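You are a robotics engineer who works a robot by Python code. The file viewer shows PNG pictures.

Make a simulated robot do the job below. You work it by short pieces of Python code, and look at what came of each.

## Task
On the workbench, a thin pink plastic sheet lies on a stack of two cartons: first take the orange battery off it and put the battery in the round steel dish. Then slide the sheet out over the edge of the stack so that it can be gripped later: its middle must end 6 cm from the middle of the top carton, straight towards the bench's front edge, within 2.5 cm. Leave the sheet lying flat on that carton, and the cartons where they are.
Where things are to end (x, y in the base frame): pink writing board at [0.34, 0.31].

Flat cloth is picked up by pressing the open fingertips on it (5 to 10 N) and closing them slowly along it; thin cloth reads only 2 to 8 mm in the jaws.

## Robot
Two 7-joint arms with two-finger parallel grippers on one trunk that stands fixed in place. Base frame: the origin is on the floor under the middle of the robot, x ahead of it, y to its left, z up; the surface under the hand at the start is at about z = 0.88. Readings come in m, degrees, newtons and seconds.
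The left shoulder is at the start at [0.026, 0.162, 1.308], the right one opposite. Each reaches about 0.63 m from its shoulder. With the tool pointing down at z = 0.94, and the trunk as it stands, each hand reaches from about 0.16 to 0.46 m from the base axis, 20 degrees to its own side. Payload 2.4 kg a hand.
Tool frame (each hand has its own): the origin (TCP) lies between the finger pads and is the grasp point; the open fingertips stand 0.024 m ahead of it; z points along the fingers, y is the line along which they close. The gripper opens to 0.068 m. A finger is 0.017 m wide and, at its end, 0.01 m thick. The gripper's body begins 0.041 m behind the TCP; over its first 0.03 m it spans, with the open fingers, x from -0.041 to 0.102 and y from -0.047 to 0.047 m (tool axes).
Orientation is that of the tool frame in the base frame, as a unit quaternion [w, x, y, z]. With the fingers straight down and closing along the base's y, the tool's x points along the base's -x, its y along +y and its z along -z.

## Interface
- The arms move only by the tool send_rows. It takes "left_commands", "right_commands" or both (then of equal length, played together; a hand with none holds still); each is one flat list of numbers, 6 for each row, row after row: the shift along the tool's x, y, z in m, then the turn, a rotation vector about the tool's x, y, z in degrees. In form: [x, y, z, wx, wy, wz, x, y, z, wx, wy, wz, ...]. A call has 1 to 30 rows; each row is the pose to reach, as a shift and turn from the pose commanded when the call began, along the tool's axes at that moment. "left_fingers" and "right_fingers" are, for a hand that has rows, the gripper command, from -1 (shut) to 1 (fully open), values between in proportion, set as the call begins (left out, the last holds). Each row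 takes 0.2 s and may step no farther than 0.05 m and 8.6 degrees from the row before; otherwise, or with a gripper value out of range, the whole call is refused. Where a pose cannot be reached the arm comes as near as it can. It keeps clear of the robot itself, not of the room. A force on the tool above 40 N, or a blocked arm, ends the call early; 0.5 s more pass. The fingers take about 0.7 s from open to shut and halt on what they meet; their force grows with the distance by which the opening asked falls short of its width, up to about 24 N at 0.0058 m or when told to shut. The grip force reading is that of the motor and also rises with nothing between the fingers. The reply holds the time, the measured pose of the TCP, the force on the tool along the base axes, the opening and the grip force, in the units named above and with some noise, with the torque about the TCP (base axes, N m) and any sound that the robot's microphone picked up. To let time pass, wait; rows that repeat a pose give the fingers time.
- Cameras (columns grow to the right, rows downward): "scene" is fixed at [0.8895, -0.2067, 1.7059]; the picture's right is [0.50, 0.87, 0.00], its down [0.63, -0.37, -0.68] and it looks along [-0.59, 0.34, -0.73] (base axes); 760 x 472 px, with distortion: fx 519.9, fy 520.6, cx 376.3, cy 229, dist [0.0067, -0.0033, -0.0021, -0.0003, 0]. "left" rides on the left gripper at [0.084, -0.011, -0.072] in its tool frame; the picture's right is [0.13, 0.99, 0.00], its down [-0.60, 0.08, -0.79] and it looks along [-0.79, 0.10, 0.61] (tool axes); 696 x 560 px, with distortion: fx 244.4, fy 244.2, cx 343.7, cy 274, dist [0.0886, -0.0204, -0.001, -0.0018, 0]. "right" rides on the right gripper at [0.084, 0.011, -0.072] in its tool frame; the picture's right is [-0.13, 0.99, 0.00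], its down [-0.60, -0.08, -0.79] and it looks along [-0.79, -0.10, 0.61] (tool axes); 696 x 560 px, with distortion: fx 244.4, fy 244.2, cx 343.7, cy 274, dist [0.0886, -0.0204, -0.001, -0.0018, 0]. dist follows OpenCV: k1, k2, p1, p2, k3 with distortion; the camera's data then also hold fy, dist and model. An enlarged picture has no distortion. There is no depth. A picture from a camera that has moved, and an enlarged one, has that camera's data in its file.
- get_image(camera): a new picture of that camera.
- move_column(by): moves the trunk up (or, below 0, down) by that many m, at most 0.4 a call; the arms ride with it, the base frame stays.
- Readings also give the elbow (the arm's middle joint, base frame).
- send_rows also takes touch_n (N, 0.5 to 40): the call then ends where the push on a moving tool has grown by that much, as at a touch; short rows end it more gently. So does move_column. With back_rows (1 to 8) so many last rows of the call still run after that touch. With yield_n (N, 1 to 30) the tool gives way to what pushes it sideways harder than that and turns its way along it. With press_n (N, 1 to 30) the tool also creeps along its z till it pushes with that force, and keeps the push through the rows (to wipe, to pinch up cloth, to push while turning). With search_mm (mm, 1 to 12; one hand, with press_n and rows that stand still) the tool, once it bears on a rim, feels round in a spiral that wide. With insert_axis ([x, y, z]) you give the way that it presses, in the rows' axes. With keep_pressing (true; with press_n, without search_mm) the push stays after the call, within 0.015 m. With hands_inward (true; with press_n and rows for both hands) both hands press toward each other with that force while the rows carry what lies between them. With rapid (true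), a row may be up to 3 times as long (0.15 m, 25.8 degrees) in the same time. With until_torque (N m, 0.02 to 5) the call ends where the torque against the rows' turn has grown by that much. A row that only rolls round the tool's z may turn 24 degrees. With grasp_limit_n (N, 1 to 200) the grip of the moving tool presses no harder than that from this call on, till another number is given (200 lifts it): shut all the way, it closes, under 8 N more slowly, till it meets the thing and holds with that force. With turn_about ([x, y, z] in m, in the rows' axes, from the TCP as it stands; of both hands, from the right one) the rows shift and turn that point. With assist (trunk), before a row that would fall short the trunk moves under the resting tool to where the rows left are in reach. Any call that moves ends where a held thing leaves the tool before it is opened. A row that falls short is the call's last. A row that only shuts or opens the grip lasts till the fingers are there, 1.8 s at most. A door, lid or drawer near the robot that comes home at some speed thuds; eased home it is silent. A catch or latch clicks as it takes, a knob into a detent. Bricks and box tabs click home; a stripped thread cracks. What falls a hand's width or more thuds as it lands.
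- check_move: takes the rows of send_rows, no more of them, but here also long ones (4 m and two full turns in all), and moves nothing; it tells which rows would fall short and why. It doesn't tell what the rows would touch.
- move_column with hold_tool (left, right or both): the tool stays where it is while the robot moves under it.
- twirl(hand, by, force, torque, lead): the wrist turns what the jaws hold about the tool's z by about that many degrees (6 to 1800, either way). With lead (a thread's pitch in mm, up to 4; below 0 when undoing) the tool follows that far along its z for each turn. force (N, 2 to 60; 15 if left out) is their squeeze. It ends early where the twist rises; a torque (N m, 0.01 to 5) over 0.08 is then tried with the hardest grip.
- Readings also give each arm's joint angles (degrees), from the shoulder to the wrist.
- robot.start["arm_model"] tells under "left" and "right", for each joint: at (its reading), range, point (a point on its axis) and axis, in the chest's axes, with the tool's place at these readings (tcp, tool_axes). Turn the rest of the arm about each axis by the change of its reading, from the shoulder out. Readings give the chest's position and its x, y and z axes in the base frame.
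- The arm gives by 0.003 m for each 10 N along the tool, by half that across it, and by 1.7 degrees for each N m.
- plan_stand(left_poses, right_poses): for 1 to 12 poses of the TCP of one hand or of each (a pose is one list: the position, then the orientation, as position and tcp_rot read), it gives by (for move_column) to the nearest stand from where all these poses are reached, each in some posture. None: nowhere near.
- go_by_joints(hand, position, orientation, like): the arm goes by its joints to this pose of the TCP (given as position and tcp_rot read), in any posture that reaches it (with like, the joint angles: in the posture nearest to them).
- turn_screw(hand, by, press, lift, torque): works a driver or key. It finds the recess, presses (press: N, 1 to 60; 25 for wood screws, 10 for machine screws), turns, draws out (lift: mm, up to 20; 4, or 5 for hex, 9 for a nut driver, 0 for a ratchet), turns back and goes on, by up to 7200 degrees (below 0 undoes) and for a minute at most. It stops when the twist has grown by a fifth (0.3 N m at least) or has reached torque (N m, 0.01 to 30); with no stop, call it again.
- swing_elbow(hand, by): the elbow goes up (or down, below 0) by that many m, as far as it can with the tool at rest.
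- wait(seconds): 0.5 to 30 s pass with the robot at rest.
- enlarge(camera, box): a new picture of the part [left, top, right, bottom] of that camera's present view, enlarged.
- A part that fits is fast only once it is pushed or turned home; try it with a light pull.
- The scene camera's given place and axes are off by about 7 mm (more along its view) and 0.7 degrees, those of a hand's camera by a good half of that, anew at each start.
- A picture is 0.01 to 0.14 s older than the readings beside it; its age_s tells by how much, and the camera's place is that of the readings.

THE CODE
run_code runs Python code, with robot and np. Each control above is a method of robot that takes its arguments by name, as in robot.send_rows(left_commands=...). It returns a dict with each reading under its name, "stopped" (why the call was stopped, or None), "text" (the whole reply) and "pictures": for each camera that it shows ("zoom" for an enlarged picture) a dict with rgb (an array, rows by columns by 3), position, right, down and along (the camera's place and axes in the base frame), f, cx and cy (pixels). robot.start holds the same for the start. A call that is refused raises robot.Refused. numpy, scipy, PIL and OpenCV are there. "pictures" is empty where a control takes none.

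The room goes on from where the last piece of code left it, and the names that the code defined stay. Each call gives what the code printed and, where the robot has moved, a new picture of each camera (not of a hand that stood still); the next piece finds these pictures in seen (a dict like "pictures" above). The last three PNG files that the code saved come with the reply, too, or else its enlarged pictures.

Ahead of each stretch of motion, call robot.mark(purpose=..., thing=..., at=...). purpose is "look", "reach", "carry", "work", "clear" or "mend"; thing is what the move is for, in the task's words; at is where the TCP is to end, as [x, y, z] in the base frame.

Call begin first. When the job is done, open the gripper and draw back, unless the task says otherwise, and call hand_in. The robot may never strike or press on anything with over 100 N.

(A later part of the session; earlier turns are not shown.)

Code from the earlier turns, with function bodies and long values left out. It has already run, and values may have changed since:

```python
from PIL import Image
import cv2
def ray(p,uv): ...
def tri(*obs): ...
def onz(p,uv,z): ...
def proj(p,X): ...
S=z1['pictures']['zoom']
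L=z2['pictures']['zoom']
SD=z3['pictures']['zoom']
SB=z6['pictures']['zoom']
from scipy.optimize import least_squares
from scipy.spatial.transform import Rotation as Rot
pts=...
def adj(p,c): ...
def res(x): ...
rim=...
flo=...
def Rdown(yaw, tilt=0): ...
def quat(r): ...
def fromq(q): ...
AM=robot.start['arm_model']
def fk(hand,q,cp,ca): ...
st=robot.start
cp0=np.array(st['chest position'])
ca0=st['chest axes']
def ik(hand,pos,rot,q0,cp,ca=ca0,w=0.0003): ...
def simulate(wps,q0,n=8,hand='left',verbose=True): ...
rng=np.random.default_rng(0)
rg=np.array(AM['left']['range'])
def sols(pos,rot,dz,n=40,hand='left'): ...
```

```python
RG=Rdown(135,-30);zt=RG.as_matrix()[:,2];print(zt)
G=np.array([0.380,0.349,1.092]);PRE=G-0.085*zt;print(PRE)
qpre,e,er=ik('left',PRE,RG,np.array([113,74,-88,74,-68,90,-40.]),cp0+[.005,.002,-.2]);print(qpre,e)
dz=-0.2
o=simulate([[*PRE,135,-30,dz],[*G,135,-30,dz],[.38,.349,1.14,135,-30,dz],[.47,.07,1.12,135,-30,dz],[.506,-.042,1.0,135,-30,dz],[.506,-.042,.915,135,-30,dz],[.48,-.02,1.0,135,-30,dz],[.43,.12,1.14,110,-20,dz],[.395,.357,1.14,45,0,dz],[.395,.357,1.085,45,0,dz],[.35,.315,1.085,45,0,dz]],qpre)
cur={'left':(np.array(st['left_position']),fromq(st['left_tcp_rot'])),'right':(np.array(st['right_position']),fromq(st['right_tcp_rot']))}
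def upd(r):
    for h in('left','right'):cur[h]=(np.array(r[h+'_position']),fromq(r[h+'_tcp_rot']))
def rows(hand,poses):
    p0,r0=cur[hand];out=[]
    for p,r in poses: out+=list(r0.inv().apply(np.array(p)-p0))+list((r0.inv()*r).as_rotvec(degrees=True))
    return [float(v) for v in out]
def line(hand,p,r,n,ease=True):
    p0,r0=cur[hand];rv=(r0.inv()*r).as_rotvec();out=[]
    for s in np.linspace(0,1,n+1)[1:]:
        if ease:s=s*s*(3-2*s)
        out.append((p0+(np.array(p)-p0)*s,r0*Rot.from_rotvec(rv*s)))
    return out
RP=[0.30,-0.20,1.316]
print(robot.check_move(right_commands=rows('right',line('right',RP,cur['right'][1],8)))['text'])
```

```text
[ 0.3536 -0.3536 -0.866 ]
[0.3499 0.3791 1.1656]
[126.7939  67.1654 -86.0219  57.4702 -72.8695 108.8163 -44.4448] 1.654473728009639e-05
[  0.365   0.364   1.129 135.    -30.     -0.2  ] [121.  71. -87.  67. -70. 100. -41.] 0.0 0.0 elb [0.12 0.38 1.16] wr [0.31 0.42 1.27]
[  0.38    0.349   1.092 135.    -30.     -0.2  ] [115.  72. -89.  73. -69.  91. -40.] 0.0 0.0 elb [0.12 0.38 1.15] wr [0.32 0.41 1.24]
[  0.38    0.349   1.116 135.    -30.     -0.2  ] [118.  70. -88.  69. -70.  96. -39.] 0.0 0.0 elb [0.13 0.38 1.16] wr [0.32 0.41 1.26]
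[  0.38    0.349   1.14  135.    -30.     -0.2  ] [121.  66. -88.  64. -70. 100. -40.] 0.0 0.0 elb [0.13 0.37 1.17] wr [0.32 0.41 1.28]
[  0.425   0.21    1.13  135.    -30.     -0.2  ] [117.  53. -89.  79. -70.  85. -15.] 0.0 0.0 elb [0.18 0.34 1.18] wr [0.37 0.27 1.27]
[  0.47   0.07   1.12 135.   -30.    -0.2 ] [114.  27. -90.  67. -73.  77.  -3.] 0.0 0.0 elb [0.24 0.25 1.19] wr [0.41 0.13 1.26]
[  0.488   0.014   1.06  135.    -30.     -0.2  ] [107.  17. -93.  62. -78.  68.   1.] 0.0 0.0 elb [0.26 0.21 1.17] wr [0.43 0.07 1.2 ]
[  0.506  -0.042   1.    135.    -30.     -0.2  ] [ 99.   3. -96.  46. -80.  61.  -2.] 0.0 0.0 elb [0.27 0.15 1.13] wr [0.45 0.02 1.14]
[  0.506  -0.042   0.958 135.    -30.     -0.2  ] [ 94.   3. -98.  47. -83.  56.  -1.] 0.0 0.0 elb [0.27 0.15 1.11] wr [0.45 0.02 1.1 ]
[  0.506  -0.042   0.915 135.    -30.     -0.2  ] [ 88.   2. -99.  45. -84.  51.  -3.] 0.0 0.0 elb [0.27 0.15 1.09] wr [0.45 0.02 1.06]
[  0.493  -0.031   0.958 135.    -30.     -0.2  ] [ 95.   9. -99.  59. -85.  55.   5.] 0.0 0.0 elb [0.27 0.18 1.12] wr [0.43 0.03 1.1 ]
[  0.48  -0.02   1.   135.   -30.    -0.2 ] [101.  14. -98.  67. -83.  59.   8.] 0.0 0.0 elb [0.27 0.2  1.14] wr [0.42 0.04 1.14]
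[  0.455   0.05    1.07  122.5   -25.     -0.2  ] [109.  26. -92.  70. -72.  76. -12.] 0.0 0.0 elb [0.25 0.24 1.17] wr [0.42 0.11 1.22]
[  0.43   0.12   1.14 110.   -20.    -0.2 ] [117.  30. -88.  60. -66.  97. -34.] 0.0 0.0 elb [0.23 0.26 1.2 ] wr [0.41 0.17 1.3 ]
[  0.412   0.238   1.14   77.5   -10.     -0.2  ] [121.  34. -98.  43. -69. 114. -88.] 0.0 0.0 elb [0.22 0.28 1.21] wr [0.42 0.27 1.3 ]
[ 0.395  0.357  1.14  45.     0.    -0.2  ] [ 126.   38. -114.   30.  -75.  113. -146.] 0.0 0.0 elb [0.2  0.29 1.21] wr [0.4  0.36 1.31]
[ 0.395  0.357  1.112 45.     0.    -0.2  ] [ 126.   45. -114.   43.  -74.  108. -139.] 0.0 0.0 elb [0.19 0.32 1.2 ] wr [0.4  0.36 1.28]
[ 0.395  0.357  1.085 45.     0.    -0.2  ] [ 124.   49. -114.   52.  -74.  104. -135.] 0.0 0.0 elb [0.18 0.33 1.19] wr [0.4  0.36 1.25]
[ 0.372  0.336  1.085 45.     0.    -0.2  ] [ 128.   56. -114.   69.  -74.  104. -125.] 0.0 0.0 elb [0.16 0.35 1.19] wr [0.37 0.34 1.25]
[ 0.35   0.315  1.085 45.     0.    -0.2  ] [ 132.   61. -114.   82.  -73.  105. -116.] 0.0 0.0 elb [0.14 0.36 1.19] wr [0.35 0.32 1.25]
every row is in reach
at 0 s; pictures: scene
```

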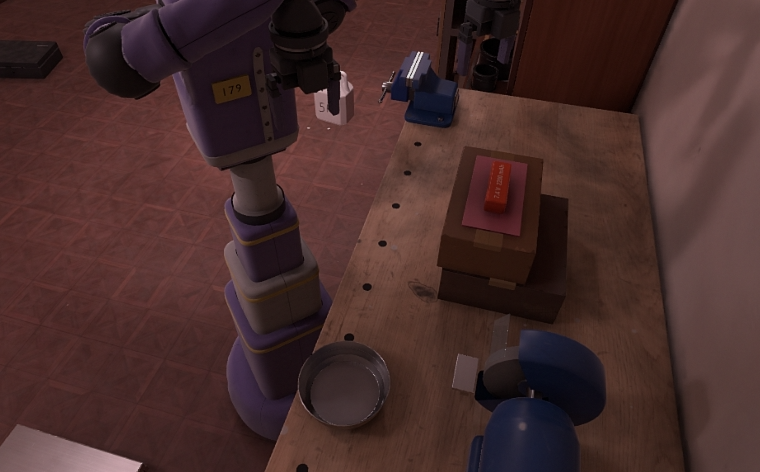

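```python
robot.mark(purpose='clear',thing='right hand out of the way to the round steel dish',at=RP)
r=robot.send_rows(right_commands=rows('right',line('right',RP,cur['right'][1],8)));upd(r);print(r['stopped'])
robot.mark(purpose='reach',thing='orange battery',at=list(map(float,PRE+[0,0,0.2])))
r=robot.go_by_joints(hand='left',position=list(map(float,PRE+[0,0,0.2])),orientation=quat(RG),like=list(map(float,qpre)));upd(r);print(r['text'])
```

```text
None
clock: 8.0
left_position: [0.3506, 0.3772, 1.3659]
left_tcp_rot: [0.099, 0.893, -0.369, 0.24]
left_force: [-0.7, 0.0, 0.0]
left_wrist_torque: [0.0, -0.01, -0.01]
left_finger_gap: 0.0681
left_grasp_force: 0.1
left_joint angles: [127.0, 67.6, -86.1, 58.2, -72.8, 108.5, -44.1]
left_elbow: [0.1176, 0.3703, 1.3762]
right_position: [0.2976, -0.1997, 1.3175]
right_tcp_rot: [-0.001, 0.001, 1.0, -0.001]
right_force: [1.0, -0.9, -0.1]
right_wrist_torque: [0.01, 0.0, -0.03]
right_finger_gap: 0.068
right_grasp_force: 0.0
right_joint angles: [128.7, 56.8, -95.1, 105.1, -62.8, 109.4, -127.8]
right_elbow: [0.1463, -0.3474, 1.3993]
trunk travel left (down, up): [-0.521, 0.328]
chest position: [0.0117, 0.0007, 1.3092]
chest axes: [[0.9996, 0.0, -0.0283], [0.0, 1.0, -0.0009], [0.0283, 0.0009, 0.9996]]
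at 8 s; pictures: scene, right, left
```

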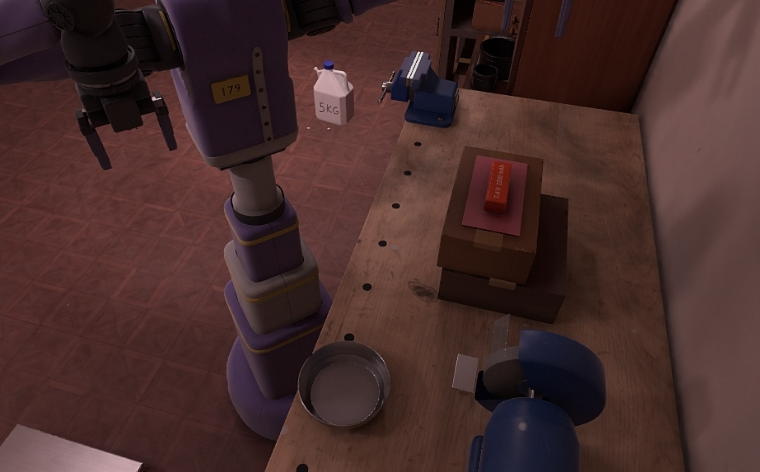

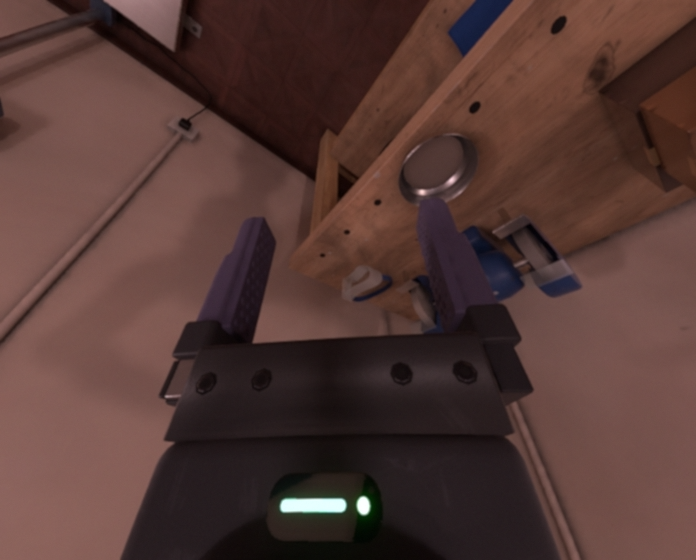

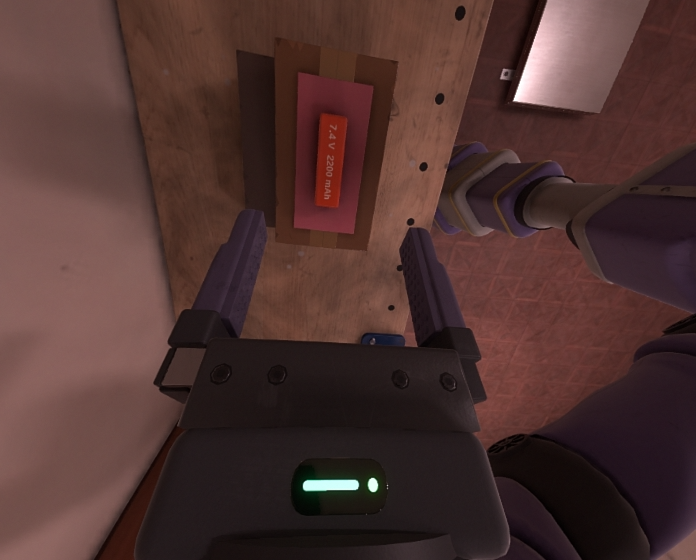

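```python
LH=robot.enlarge(camera='left',box=[220,25,480,265])['pictures']['zoom']
robot.mark(purpose='reach',thing='orange battery',at=list(map(float,PRE)))
r=robot.move_column(by=-0.2);upd(r);print(r['text'])
LP=robot.get_image(camera='left')['pictures']['left']
```

```text
clock: 10.9
left_position: [0.3505, 0.378, 1.1661]
left_tcp_rot: [0.1, 0.893, -0.368, 0.24]
left_force: [0.3, 0.4, 0.9]
left_wrist_torque: [0.01, 0.02, 0.02]
left_finger_gap: 0.0681
left_grasp_force: 0.1
left_joint angles: [118.6, 70.2, -63.2, 63.9, -79.8, 115.5, -40.0]
left_elbow: [0.1359, 0.3815, 1.1577]
right_position: [0.2971, -0.2008, 1.1175]
right_tcp_rot: [0.0, 0.001, 1.0, -0.001]
right_force: [-0.1, 0.4, 0.5]
right_wrist_torque: [0.04, 0.0, 0.01]
right_finger_gap: 0.068
right_grasp_force: 0.1
right_joint angles: [123.5, 59.3, -79.8, 110.1, -63.0, 115.7, -121.5]
right_elbow: [0.1697, -0.3549, 1.1792]
trunk travel left (down, up): [-0.321, 0.528]
chest position: [0.0287, 0.0011, 1.1094]
chest axes: [[0.9944, -0.0001, -0.1057], [0.0, 1.0, -0.0009], [0.1057, 0.0009, 0.9944]]
at 11 s; pictures: scene, right, left, 114_zoom.png
```

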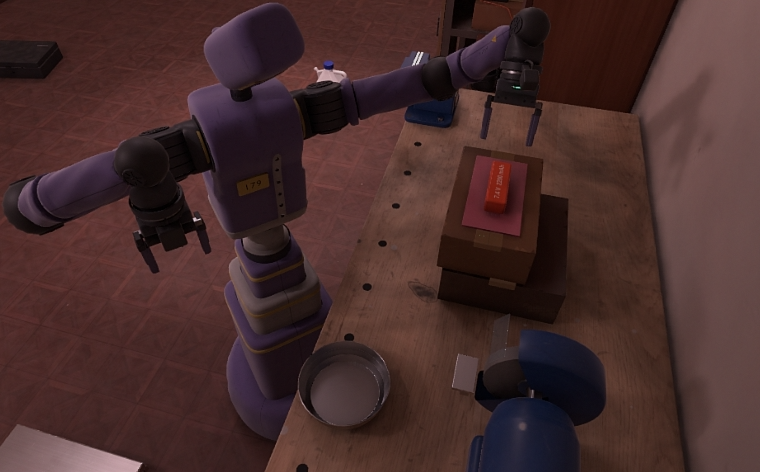

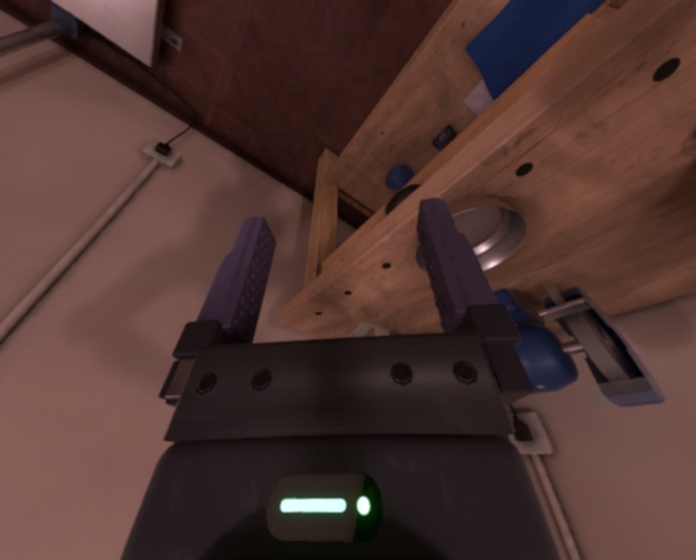

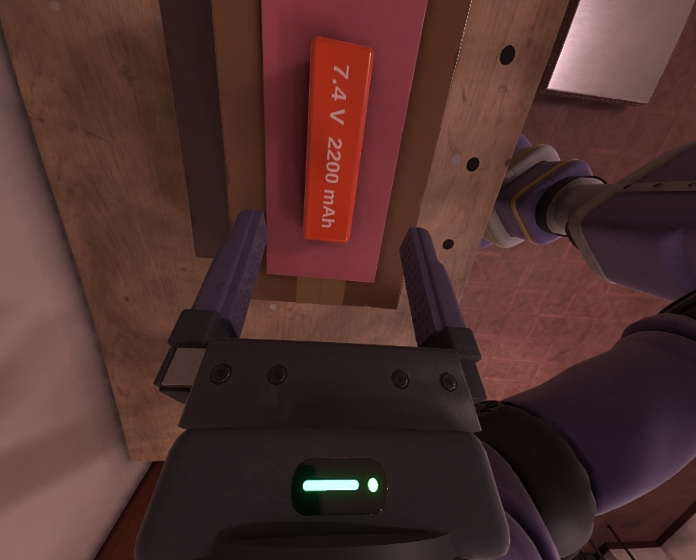

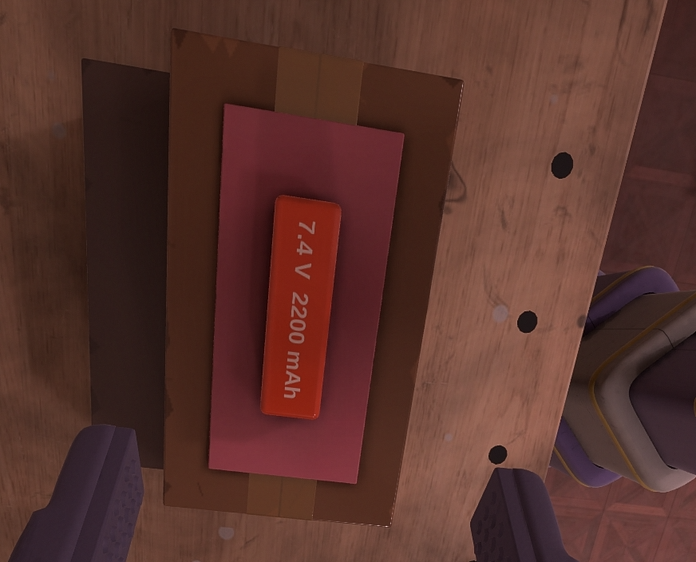

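```python
def adjc(p,c):
    B=np.array([p['right'],p['down'],p['along']]).T
    return adj(p,np.r_[B@c[:3],B@c[3:]])
pts2={k:list(v) for k,v in pts.items()}
pts2['sA']+=[('l1',LH,(357,483)),('l2',LP,(374,281.5))]
pts2['sB']+=[('l1',LH,(209,468)),('l2',LP,(267,273.5))]
pts2['sC']+=[('l1',LH,(224,103.5))];pts2['sD']+=[('l1',LH,(404,133))]
pts2['cA']=[('s',S,(273,37)),('l1',LH,(390,526)),('l2',LP,(398,309))]
pts2['cB']+=[('l1',LH,(163,506))];pts2['cC']+=[('l1',LH,(171,28))];pts2['cD']+=[('l1',LH,(463,80))]
pts2['h1']+=[('l1',LH,(562,165)),('l2',LP,(507.5,54.5))]
pts2['h0']=[('s',S,(78.5,268)),('l1',LH,(527,321.5)),('l2',LP,(472.5,164))]
pts2['hm']=[('s',S,(110,179)),('l1',LH,(497.5,454.5)),('l2',LP,(448,244))]
names=list(pts2)
X0=np.array([tri(*[(p,uv) for _,p,uv in pts2[n]])[0] for n in names])
def cams(x):return {'s':x[:6],'l':x[6:12]+x[20:26],'l1':x[6:12]+x[26:32],'l2':x[6:12]+x[32:38],'r':x[12:18],'lm':x[6:12]}
def res(x):
    cs=cams(x);X=x[38:].reshape(-1,3);r=[]
    for n,Xi in zip(names,X):
        for c,p,uv in pts2[n]: r+=list((proj(adjc(p,cs[c]),Xi)-uv)/max(1.0,p['f']/1000))
        if n[0] in 'hb': r.append((Xi[2]-x[18])/0.0005)
        if n[0]=='s': r.append((Xi[2]-x[19])/0.0005)
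        if n[0]=='c': r.append((Xi[2]-x[19]+0.003)/0.0015)
    for c,s in(('s',1),('lm',.6),('r',.6)):
        r+=list(cs[c][:3]/(0.005*s))+list(cs[c][3:]/np.radians(0.5*s))
    for e in x[20:38].reshape(3,6): r+=list(e[:3]/0.0007)+list(e[3:]/np.radians(0.12))
    return np.array(r)
sol=least_squares(res,np.r_[np.zeros(18),0.88,1.05,np.zeros(18),X0.ravel()],x_scale=0.01)
x=sol.x;print(sol.cost,x[:18].reshape(3,6),x[18:20]);CS=cams(x);XX=dict(zip(names,x[38:].reshape(-1,3)));zb,zs=x[18:20]
for n in names:print(n,XX[n])
SM=np.mean([XX['s'+k] for k in 'ABCD'],0);CM=np.mean([XX['c'+k] for k in 'ABCD'],0);print(SM,CM)
bat=[]
for a,b,c,d in[((357,58),(429,222),(319,419),(349,243)),((453,72),(463,287),(260,414),(304,239)),((424,284),(271,423),(274,194),(312,35)),((320,263),(227,373),(342,202),(376,46))]:
    X,e=tri((adjc(SB,CS['s']),a),(adjc(L,CS['l']),b),(adjc(LH,CS['l1']),c),(adjc(LP,CS['l2']),d));bat.append(X);print(X,e)
bat=np.array(bat);BM=bat.mean(0);print(BM);d=(bat[0]+bat[1]-bat[2]-bat[3])/2;print(np.degrees(np.arctan2(d[1],d[0])),np.linalg.norm(d),np.linalg.norm(bat[0]-bat[1]))
for obs in(rim,flo):
    def f(v):return [np.linalg.norm(onz(adjc(p,CS[c]),uv,v[2])[:2]-v[:2])-v[3] for c,p,us in obs for uv in us]
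    s=least_squares(f,[0.43,0,0.92,0.07]);print(s.x,np.abs(s.fun).max())
DF=s.x
```

```text
19.60201719027473 [[ 0.0002 -0.0024  0.0001  0.0132  0.0071 -0.0063]
 [ 0.0031  0.001  -0.002  -0.0004  0.0033  0.0002]
 [-0.0021  0.0018  0.0053 -0.002   0.0019  0.007 ]] [0.8864 1.0638]
sA [0.2801 0.3828 1.0638]
sB [0.3502 0.4526 1.0641]
sC [0.4905 0.312  1.0639]
sD [0.4203 0.2418 1.0639]
cB [0.3503 0.4947 1.0599]
cC [0.532 0.311 1.06 ]
cD [0.4198 0.2002 1.0597]
h1 [0.3384 0.0992 0.8863]
h2 [0.4229 0.0142 0.8864]
h4 [ 0.5919 -0.1553  0.8865]
b2 [0.4324 0.2052 0.8866]
cA [0.2396 0.3831 1.061 ]
h0 [0.2544 0.1847 0.8863]
hm [0.17   0.2698 0.8864]
[0.3853 0.3473 1.0639] [0.3854 0.3473 1.0601]
[0.3335 0.3753 1.0909] [0.0011, 0.0014, 0.0012, 0.0009]
[0.3571 0.4    1.0905] [0.0004, 0.0008, 0.0006, 0.0006]
[0.4378 0.3202 1.0901] [0.0007, 0.0009, 0.0005, 0.0006]
[0.4128 0.2948 1.0909] [0.0007, 0.0007, 0.001, 0.0007]
[0.3853 0.3476 1.0906]
134.93607125501333 0.11324127672730676 0.034175567701971235
[ 0.5139 -0.0418  0.928   0.0743] 0.0011787652671156196
[ 0.5147 -0.0419  0.8888  0.0577] 0.0009148876718607438
at 11 s; pictures: none, as the robot has not moved
```

```python
u=np.array([1,-1,0])/2**.5
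G=np.array([BM[0],BM[1],1.0935])-0.006*u
PL=np.array([DF[0],DF[1],DF[2]+G[2]-zs])-0.006*u;print(G,PL)
c=robot.check_move(left_commands=rows('left',[(G,RG),(G+[0,0,.045],RG),([.46,.10,1.135],RG),(PL+[0,0,.09],RG),(PL-[0,0,.012],RG)]));print(c['text'])
if 'every row is in reach' in c['text']:
    robot.mark(purpose='reach',thing='orange battery',at=list(map(float,G)))
    r=robot.send_rows(left_commands=rows('left',line('left',G,RG,8)),left_fingers=0.7);upd(r);print(r['stopped'],r['left_position'],r['left_force'])
    if not r['stopped'] and np.linalg.norm(r['left_force'])<3:
        r=robot.send_rows(left_commands=[0]*6,left_fingers=-1);upd(r);print(r['text'])
```

```text
[0.381  0.3518 1.0935] [ 0.5104 -0.0377  0.9185]
every row is in reach
None [0.3794, 0.3521, 1.0928] [0.5, -0.5, -0.3]
clock: 13.8
left_position: [0.3796, 0.3518, 1.0932]
left_tcp_rot: [0.1, 0.892, -0.372, 0.238]
left_force: [0.1, 0.0, -0.5]
left_mean force: [0.22, -0.14, -0.07]
left_wrist_torque: [-0.01, 0.03, 0.01]
left_finger_gap: 0.0359
left_grasp_force: 23.9
left_joint angles: [103.1, 75.6, -65.7, 78.0, -74.8, 97.7, -37.1]
left_elbow: [0.1258, 0.3863, 1.1257]
right_position: [0.2978, -0.2014, 1.1161]
right_tcp_rot: [-0.001, 0.001, 1.0, -0.001]
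right_force: [0.6, -0.2, -0.4]
right_mean force: [-0.07, -0.03, -0.06]
right_wrist_torque: [0.01, 0.0, 0.01]
right_finger_gap: 0.068
right_grasp_force: 0.1
right_joint angles: [123.4, 59.3, -79.9, 110.2, -63.1, 115.6, -121.6]
right_elbow: [0.1697, -0.3549, 1.1792]
left joints allow a turn about the tool's z of: [130.0, -210.0]
trunk travel left (down, up): [-0.321, 0.528]
chest position: [0.0291, 0.0011, 1.1094]
chest axes: [[0.9944, -0.0001, -0.106], [0.0, 1.0, -0.0009], [0.106, 0.0009, 0.9944]]
at 14 s; pictures: scene, left
```

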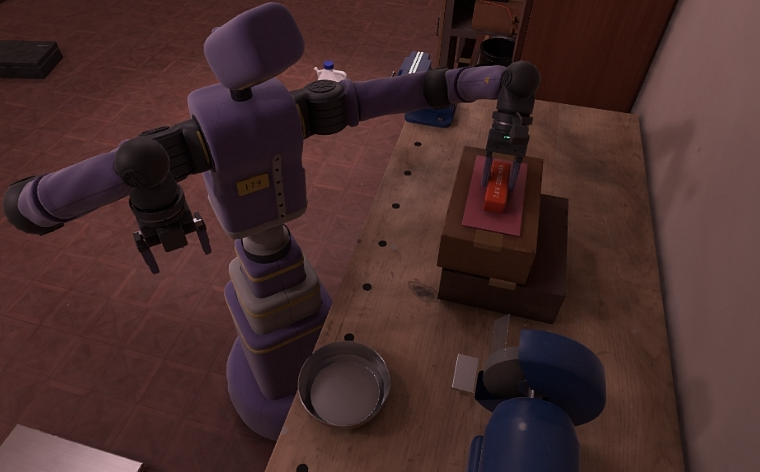

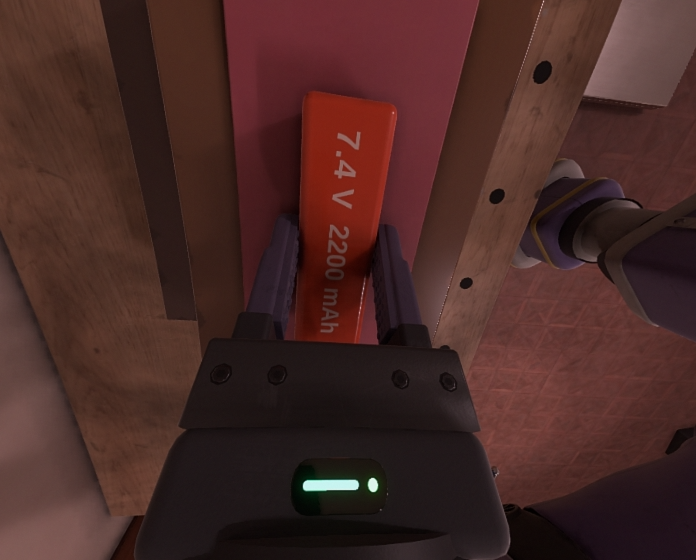

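```python
from scipy.interpolate import PchipInterpolator
from scipy.spatial.transform import Slerp
def path(hand,ps,n,rs=None):
    P=np.array([cur[hand][0]]+[np.array(p,float) for p in ps]);s=np.r_[0,np.cumsum(np.linalg.norm(np.diff(P,axis=0),axis=1))];s/=s[-1]
    f=PchipInterpolator(s,P);sl=Slerp(s,Rot.concatenate([cur[hand][1]]+list(rs)))
    t=np.linspace(0,1,n+1)[1:];t=np.clip(t*t*(3-2*t),0,1)
    return [(f(a),sl(a)) for a in t]
Gm=cur['left'][0].copy();LG=seen['left']
cur['left']=(G+(Gm-G)*0.7,RG)
AB=PL+[0,0,.065]
robot.mark(purpose='carry',thing='orange battery',at=list(map(float,AB)))
r=robot.send_rows(left_commands=rows('left',path('left',[G+[0,0,.03],[.405,.27,1.14],[.475,.06,1.11],PL+[-.003,.006,.105],AB],22,[RG]*5)));upd(r);print(r['text'])
```

```text
clock: 19.2
left_position: [0.5102, -0.0351, 0.9817]
left_tcp_rot: [0.099, 0.892, -0.372, 0.238]
left_force: [0.2, 0.4, -2.2]
left_wrist_torque: [-0.01, 0.0, 0.03]
left_finger_gap: 0.0359
left_grasp_force: 23.4
left_joint angles: [94.4, 9.5, -81.0, 60.2, -98.5, 66.9, 5.3]
left_elbow: [0.286, 0.1775, 1.1044]
right_position: [0.2983, -0.2032, 1.1163]
right_tcp_rot: [-0.001, 0.0, 1.0, 0.0]
right_force: [0.1, -0.6, 0.3]
right_wrist_torque: [0.05, 0.0, -0.02]
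right_finger_gap: 0.068
right_grasp_force: 0.0
right_joint angles: [123.6, 59.3, -79.7, 110.4, -62.8, 115.7, -121.2]
right_elbow: [0.172, -0.3556, 1.1774]
left joints allow a turn about the tool's z of: [170.0, -170.0]
trunk travel left (down, up): [-0.321, 0.528]
chest position: [0.031, -0.0017, 1.1079]
chest axes: [[0.9942, 0.0001, -0.1076], [0.0, 1.0, 0.0012], [0.1076, -0.0012, 0.9942]]
at 19 s; pictures: scene, left
```

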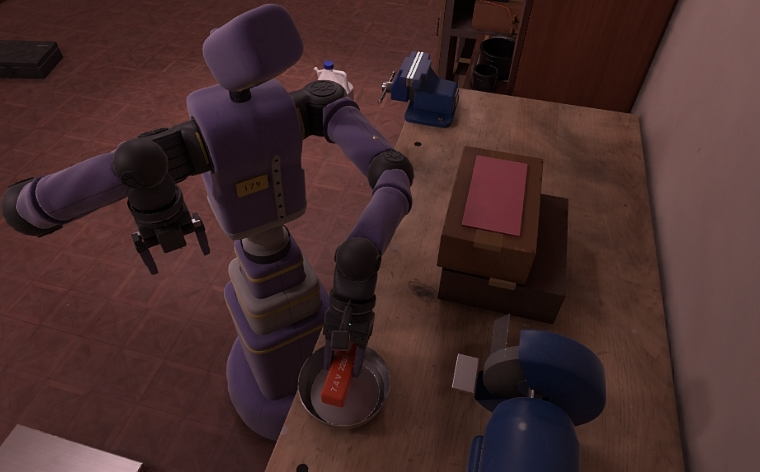

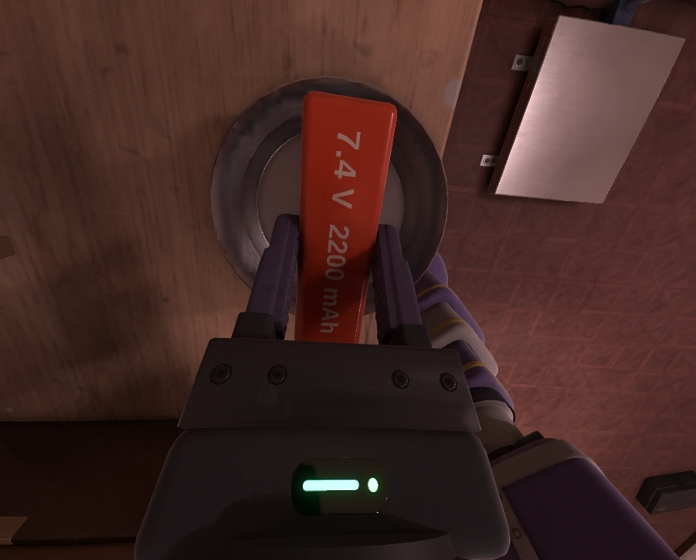

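```python
p=adjc(seen['left'],CS['lm'])
us=[(211,195),(225,137),(265,94),(325,76),(385,92),(425,128),(447,192),(438,247),(222,250),(243,283)]
def f(v):return [np.linalg.norm(onz(p,uv,v[2])[:2]-v[:2])-0.0745 for uv in us]
s=least_squares(f,[0.51,-.04,0.93]);print(s.x,s.fun);DC=s.x
print('bat front',[onz(adjc(LG,CS['lm']),uv,BM[2]) for uv in[(304,90),(398,103)]],Gm)
im=cv2.resize(seen['left']['rgb'],None,fx=2,fy=2)
for a in np.linspace(0,6.28,60):
    for rad,z in((.0745,DC[2]),(.0577,DC[2]-.039)):
        q=proj(p,[DC[0]+rad*np.cos(a),DC[1]+rad*np.sin(a),z]);cv2.circle(im,tuple(int(v) for v in np.round(q*2+.5)),1,(0,255,0),-1)
Image.fromarray(im[100:720,350:1000]).save('o.png')
```

```text
[ 0.5164 -0.0402  0.9266] [-0.0006  0.      0.0001  0.0002 -0.      0.0002 -0.0001 -0.0002 -0.0002
  0.0006]
bat front [array([0.4364, 0.3202, 1.0906]), array([0.4124, 0.2955, 1.0906])] [0.3796 0.3518 1.0932]
at 19 s; pictures: o.png
```

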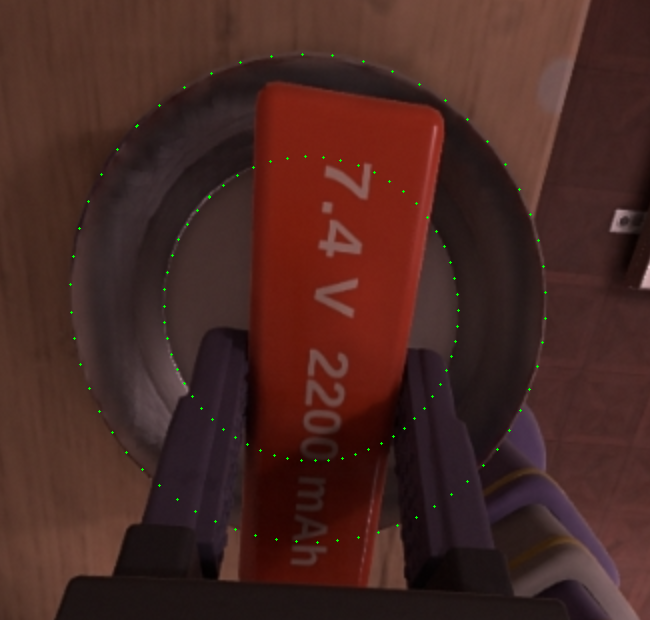

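```python
T=np.array([0.5112,-0.0366,0.917]);cur['left']=(cur['left'][0],RG)
robot.mark(purpose='carry',thing='orange battery',at=list(map(float,T)))
ps=[(T+[0,0,h],RG) for h in(.05,.035,.022,.013,.008,.005,.003,.0015,0,-.0015,-.003,-.0045,-.006,-.0075)]
r=robot.send_rows(left_commands=rows('left',ps),touch_n=3);upd(r);print(r['text'])
z=robot.enlarge(camera='scene',box=[280,300,420,440])
```

```text
clock: 22.4
left_position: [0.5093, -0.0368, 0.9233]
left_tcp_rot: [0.099, 0.892, -0.372, 0.238]
left_force: [1.0, 0.2, -0.1]
left_wrist_torque: [-0.02, 0.01, 0.0]
left_finger_gap: 0.0359
left_grasp_force: 23.5
left_joint angles: [87.7, 9.2, -83.8, 59.5, -102.2, 60.1, 5.2]
left_elbow: [0.2816, 0.1743, 1.0748]
right_position: [0.2984, -0.2033, 1.1162]
right_tcp_rot: [-0.001, 0.001, 1.0, 0.0]
right_force: [-0.5, -0.1, 0.2]
right_wrist_torque: [0.02, 0.01, 0.01]
right_finger_gap: 0.068
right_grasp_force: 0.1
right_joint angles: [123.6, 59.3, -79.7, 110.3, -62.8, 115.7, -121.3]
right_elbow: [0.172, -0.3556, 1.1774]
left joints allow a turn about the tool's z of: [170.0, -170.0]
trunk travel left (down, up): [-0.321, 0.529]
chest position: [0.0309, -0.0018, 1.1079]
chest axes: [[0.9942, 0.0002, -0.1076], [0.0, 1.0, 0.0013], [0.1076, -0.0013, 0.9942]]
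stopped in row 7 (left hand): the force on the tool changed by as much as was asked; the commanded pose now lies on the row's line, as far along as the tool got
at 22 s; pictures: scene, left, 125_zoom.png
```

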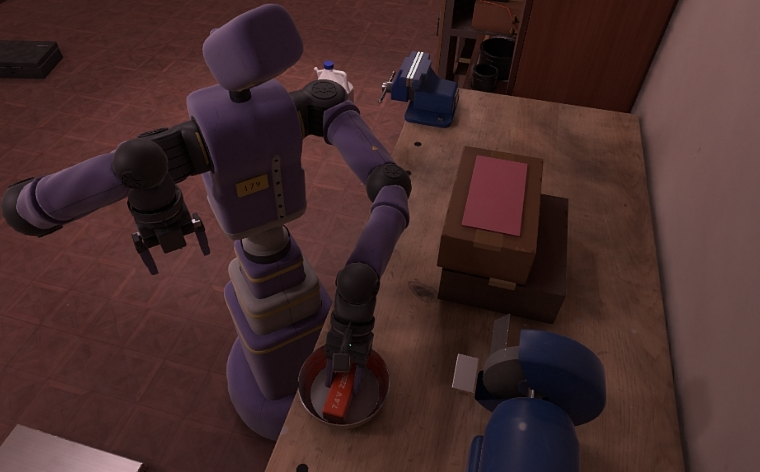

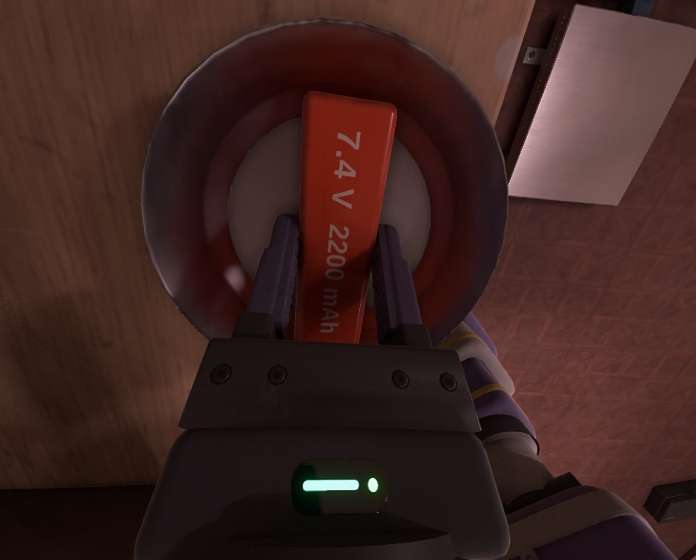

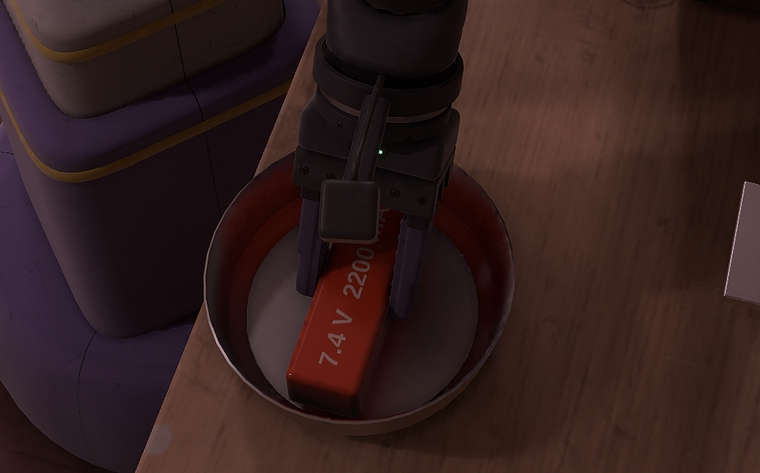

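```python
p=adjc(seen['left'],CS['lm'])
us=[(141,200),(160,115),(215,52),(325,18),(420,45),(480,108),(508,200),(490,280),(158,280),(195,333)]
def f(v):return [np.linalg.norm(onz(p,uv,v[2])[:2]-v[:2])-0.0745 for uv in us]
s=least_squares(f,[0.51,-.04,0.93]);print(s.x,s.fun)
us2=[(229,210),(245,160),(290,120),(431,215),(420,168),(400,142),(240,255),(422,255)]
def f(v):return [np.linalg.norm(onz(p,uv,v[2])[:2]-v[:2])-0.0577 for uv in us2]
s=least_squares(f,[0.51,-.04,0.93]);print(s.x,s.fun)
Z=robot.enlarge(camera='scene',box=[280,320,420,450])['pictures']['zoom']
a=np.clip(SD['rgb']*1.8,0,255).astype('uint8');b=np.clip(Z['rgb']*1.8,0,255).astype('uint8')
Image.fromarray(np.hstack([a[:,150:570],b[:,150:570],(a//2+b//2)[:,150:570]])).save('o.png')
Z2=robot.enlarge(camera='right',box=[400,140,560,290])['pictures']['zoom'];Image.fromarray(np.clip(Z2['rgb']*1.6,0,255).astype('uint8')).save('o2.png')
```

```text
[ 0.5151 -0.0383  0.9272] [-0.0007 -0.0001  0.0001  0.0002  0.0004 -0.0002  0.0001 -0.0003 -0.0001
  0.0007]
[ 0.5156 -0.0398  0.8857] [ 0.0005 -0.0002  0.0001  0.0002  0.0001 -0.0003 -0.0003 -0.0001]
at 22 s; pictures: o.png, o2.png
```

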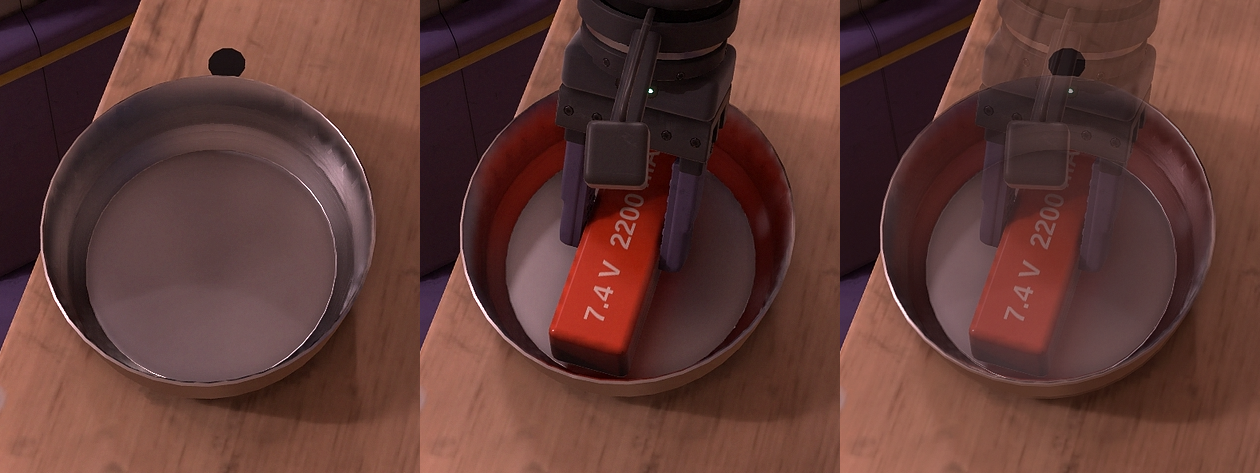

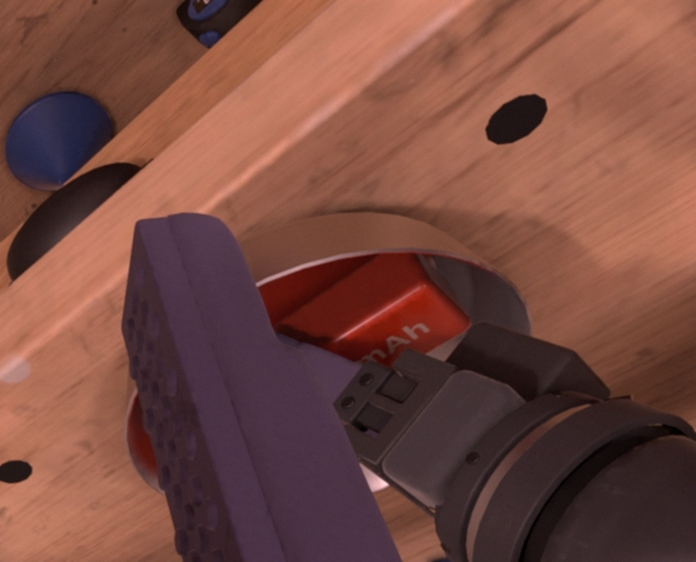

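```python
cur['left']=(cur['left'][0],RG)
UP=np.array([0.488,-0.012,1.03])
robot.mark(purpose='clear',thing='orange battery',at=list(map(float,UP)))
r=robot.send_rows(left_commands=[0]*6,left_fingers=0.55);print(r['left_finger_gap'],r['left_force'],r['stopped'])
if r['left_finger_gap']>0.046:
    r=robot.send_rows(left_commands=rows('left',path('left',[cur['left'][0]+[-.006,.006,.04],UP],6,[RG]*2)));upd(r);print(r['text'])
v=np.array([1,1,0])/2**.5
TP=SM+0.02*v+[0,0,0.024];RV=Rdown(135,0);print(TP)
ps=path('left',[[.455,.10,1.12],[.415,.27,1.135],TP+[0,0,.018]],20,[Rdown(135,-24),Rdown(135,-12),RV])
print(robot.check_move(left_commands=rows('left',ps+[(TP,RV),(TP-.03*v,RV),(TP-.06*v,RV)]))['text'])
```

```text
0.0525 [-0.1, 0.9, 0.3] None
clock: 24.8
left_position: [0.488, -0.013, 1.0302]
left_tcp_rot: [0.098, 0.892, -0.372, 0.238]
left_force: [0.2, -1.5, 1.0]
left_wrist_torque: [0.02, 0.0, 0.02]
left_finger_gap: 0.0525
left_grasp_force: 0.1
left_joint angles: [99.8, 17.1, -78.4, 72.0, -95.8, 73.8, 10.1]
left_elbow: [0.2781, 0.2085, 1.125]
right_position: [0.2983, -0.2035, 1.1162]
right_tcp_rot: [-0.001, 0.001, 1.0, 0.0]
right_force: [-0.7, -0.1, -0.2]
right_wrist_torque: [-0.01, -0.01, -0.01]
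right_finger_gap: 0.068
right_grasp_force: 0.0
right_joint angles: [123.6, 59.3, -79.7, 110.3, -62.9, 115.7, -121.4]
right_elbow: [0.172, -0.3556, 1.1774]
left joints allow a turn about the tool's z of: [180.0, -160.0]
trunk travel left (down, up): [-0.321, 0.529]
chest position: [0.0307, -0.0016, 1.1079]
chest axes: [[0.9942, 0.0001, -0.1073], [0.0, 1.0, 0.0012], [0.1073, -0.0012, 0.9942]]
[0.3994 0.3615 1.0879]
every row is in reach
at 25 s; pictures: scene, left
```

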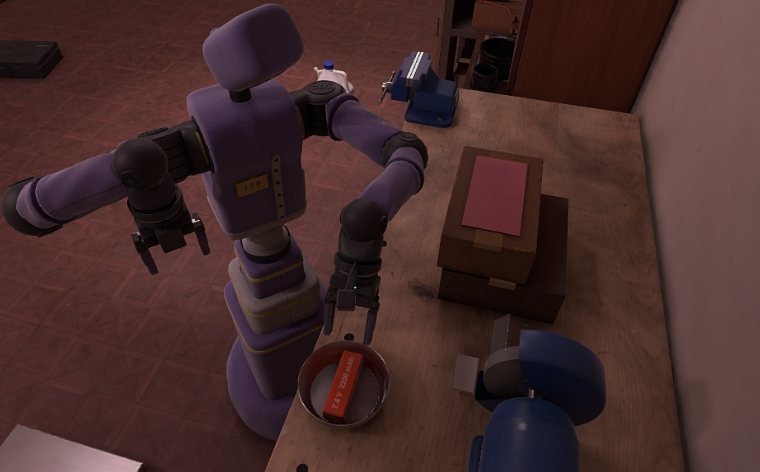

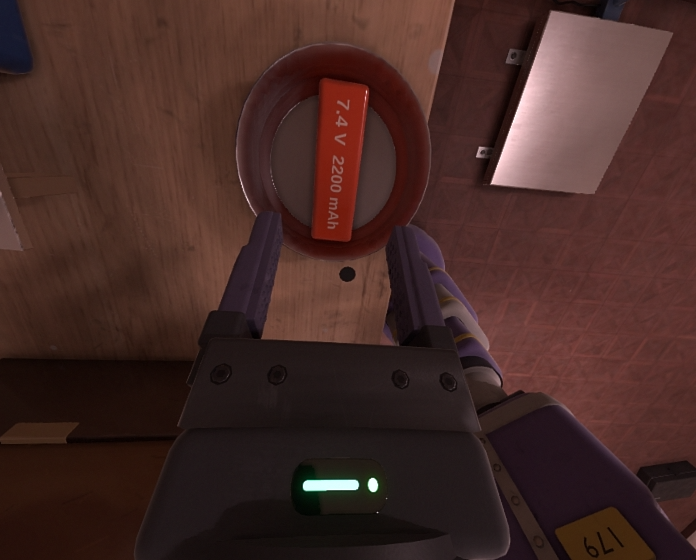

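```python
Sbefore=robot.enlarge(camera='scene',box=[420,130,600,330])['pictures']['zoom']
robot.mark(purpose='reach',thing='pink plastic sheet',at=list(map(float,TP)))
r=robot.send_rows(left_commands=rows('left',ps),left_fingers=-0.45);upd(r);print(r['stopped'],r['left_position'],r['left_tcp_rot'],r['left_finger_gap'],r['left_force'])
if not r['stopped']:
    r=robot.send_rows(left_commands=rows('left',[(TP+[0,0,h],RV) for h in(.012,.008,.005,.0035,.002,.001,0,-.001,-.002,-.003,-.004,-.005,-.006,-.007)]),touch_n=2.5);upd(r);print(r['text'])
z=robot.enlarge(camera='scene',box=[420,130,600,330])
```

```text
None [0.3997, 0.3615, 1.1056] [0.002, 0.924, -0.383, 0.001] 0.0187 [-0.4, 0.9, -0.6]
clock: 33.1
left_position: [0.3992, 0.3605, 1.0817]
left_tcp_rot: [-0.002, 0.924, -0.382, 0.0]
left_force: [0.8, 1.1, 9.0]
left_wrist_torque: [-0.02, 0.09, -0.01]
left_finger_gap: 0.0187
left_grasp_force: 0.3
left_joint angles: [122.9, 55.9, -98.3, 59.4, -84.4, 109.5, -41.7]
left_elbow: [0.1824, 0.3459, 1.1727]
right_position: [0.2985, -0.2014, 1.1171]
right_tcp_rot: [-0.001, 0.001, 1.0, -0.001]
right_force: [0.6, 0.3, -0.2]
right_wrist_torque: [-0.03, 0.0, -0.03]
right_finger_gap: 0.068
right_grasp_force: 0.0
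right_joint angles: [123.5, 59.2, -79.8, 110.1, -63.0, 115.7, -121.5]
right_elbow: [0.172, -0.3556, 1.1774]
left joints allow a turn about the tool's z of: [130.0, -210.0]
trunk travel left (down, up): [-0.321, 0.529]
chest position: [0.0305, 0.0015, 1.1093]
chest axes: [[0.9943, 0.0, -0.1063], [0.0, 1.0, -0.0004], [0.1063, 0.0004, 0.9943]]
at 33 s; pictures: scene, left, 133_zoom.png, 136_zoom.png
```

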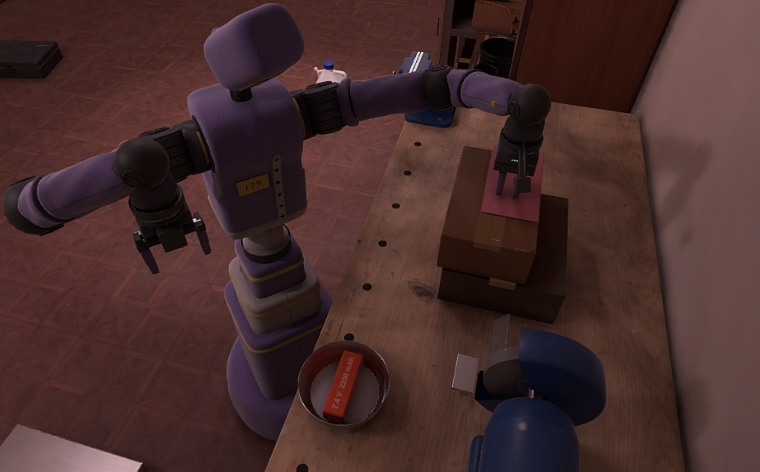

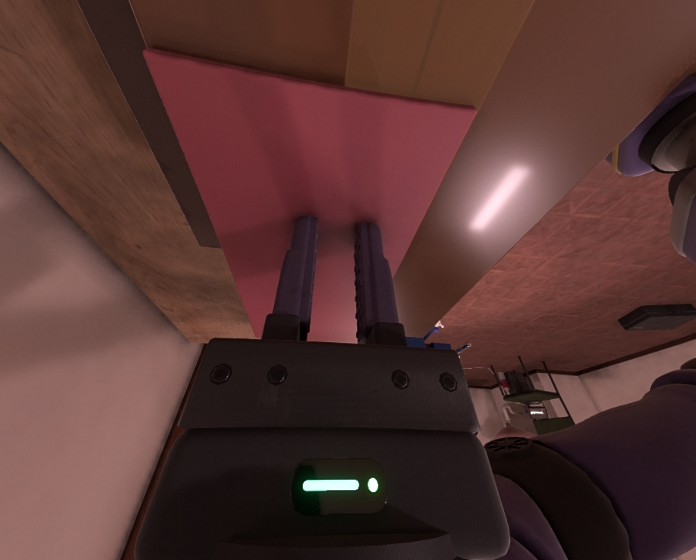

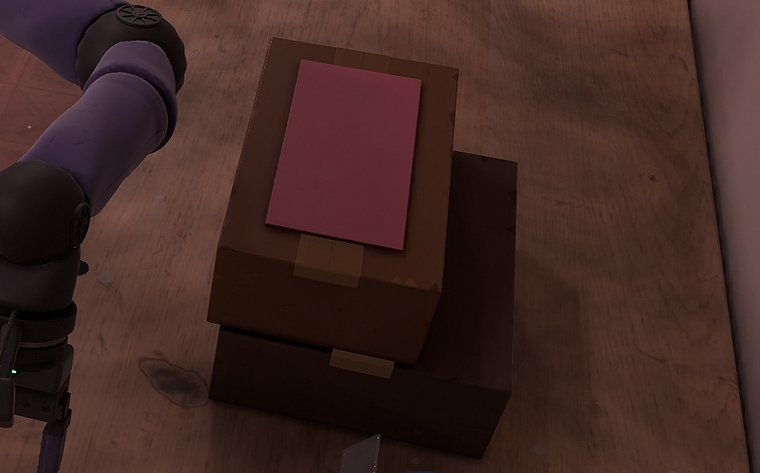

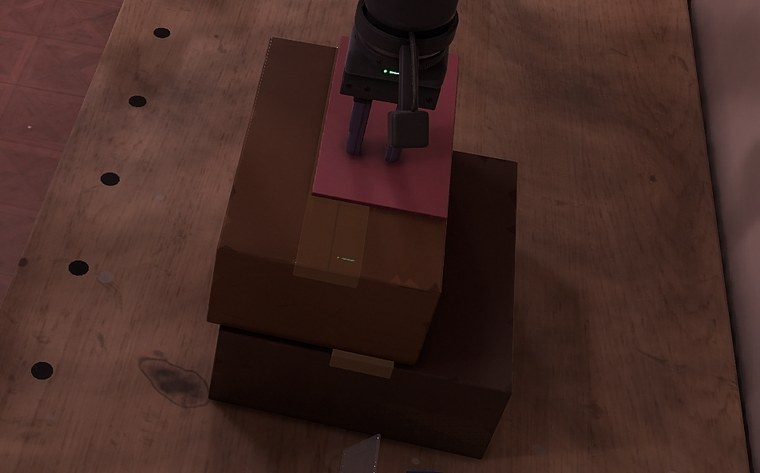

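```python
Z=robot.enlarge(camera='scene',box=[455,135,565,235])['pictures']['zoom']
Image.fromarray(np.clip(Z['rgb']*1.7,0,255).astype('uint8')).save('o.png')
pz=adjc(z['pictures']['zoom'],CS['s'])
cs=np.array([onz(pz,uv,zs) for uv in[(342,37),(459,55),(447,216),(313,192)]]);print(cs,cs.mean(0),(cs.mean(0)-CM)@u,(cs.mean(0)-CM)@v)
p=adjc(seen['left'],CS['lm'])
for zz in(zs,1.061,1.058):
    a,b=onz(p,(143,52),zz),onz(p,(476,110),zz);print(zz,a,b,np.linalg.norm(a-b))
print(proj(p,cur['left'][0]+[0,0,-.024]+.0085*u+.0094*v),proj(p,cur['left'][0]+[0,0,-.024]+.0085*u-.0094*v))
Z3=robot.enlarge(camera='left',box=[260,170,420,300])['pictures']['zoom'];Image.fromarray(np.clip(Z3['rgb']*1.5,0,255).astype('uint8')).save('o2.png')
```

```text
[[0.2723 0.4323 1.0638]
 [0.3405 0.5031 1.0638]
 [0.4807 0.3627 1.0638]
 [0.4118 0.2921 1.0638]] [0.3763 0.3976 1.0638] -0.042005563035488996 0.02910891493884371
1.06382903426868 [0.4838 0.3618 1.0638] [0.4131 0.2907 1.0638] 0.10029308446189376
1.061 [0.4844 0.3635 1.061 ] [0.4115 0.2903 1.061 ] 0.10330859613962833
1.058 [0.4849 0.3653 1.058 ] [0.4098 0.2899 1.058 ] 0.10650634285247525
[320.2864 209.494 ] [357.4349 213.6629]
at 35 s; pictures: o.png, o2.png
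```

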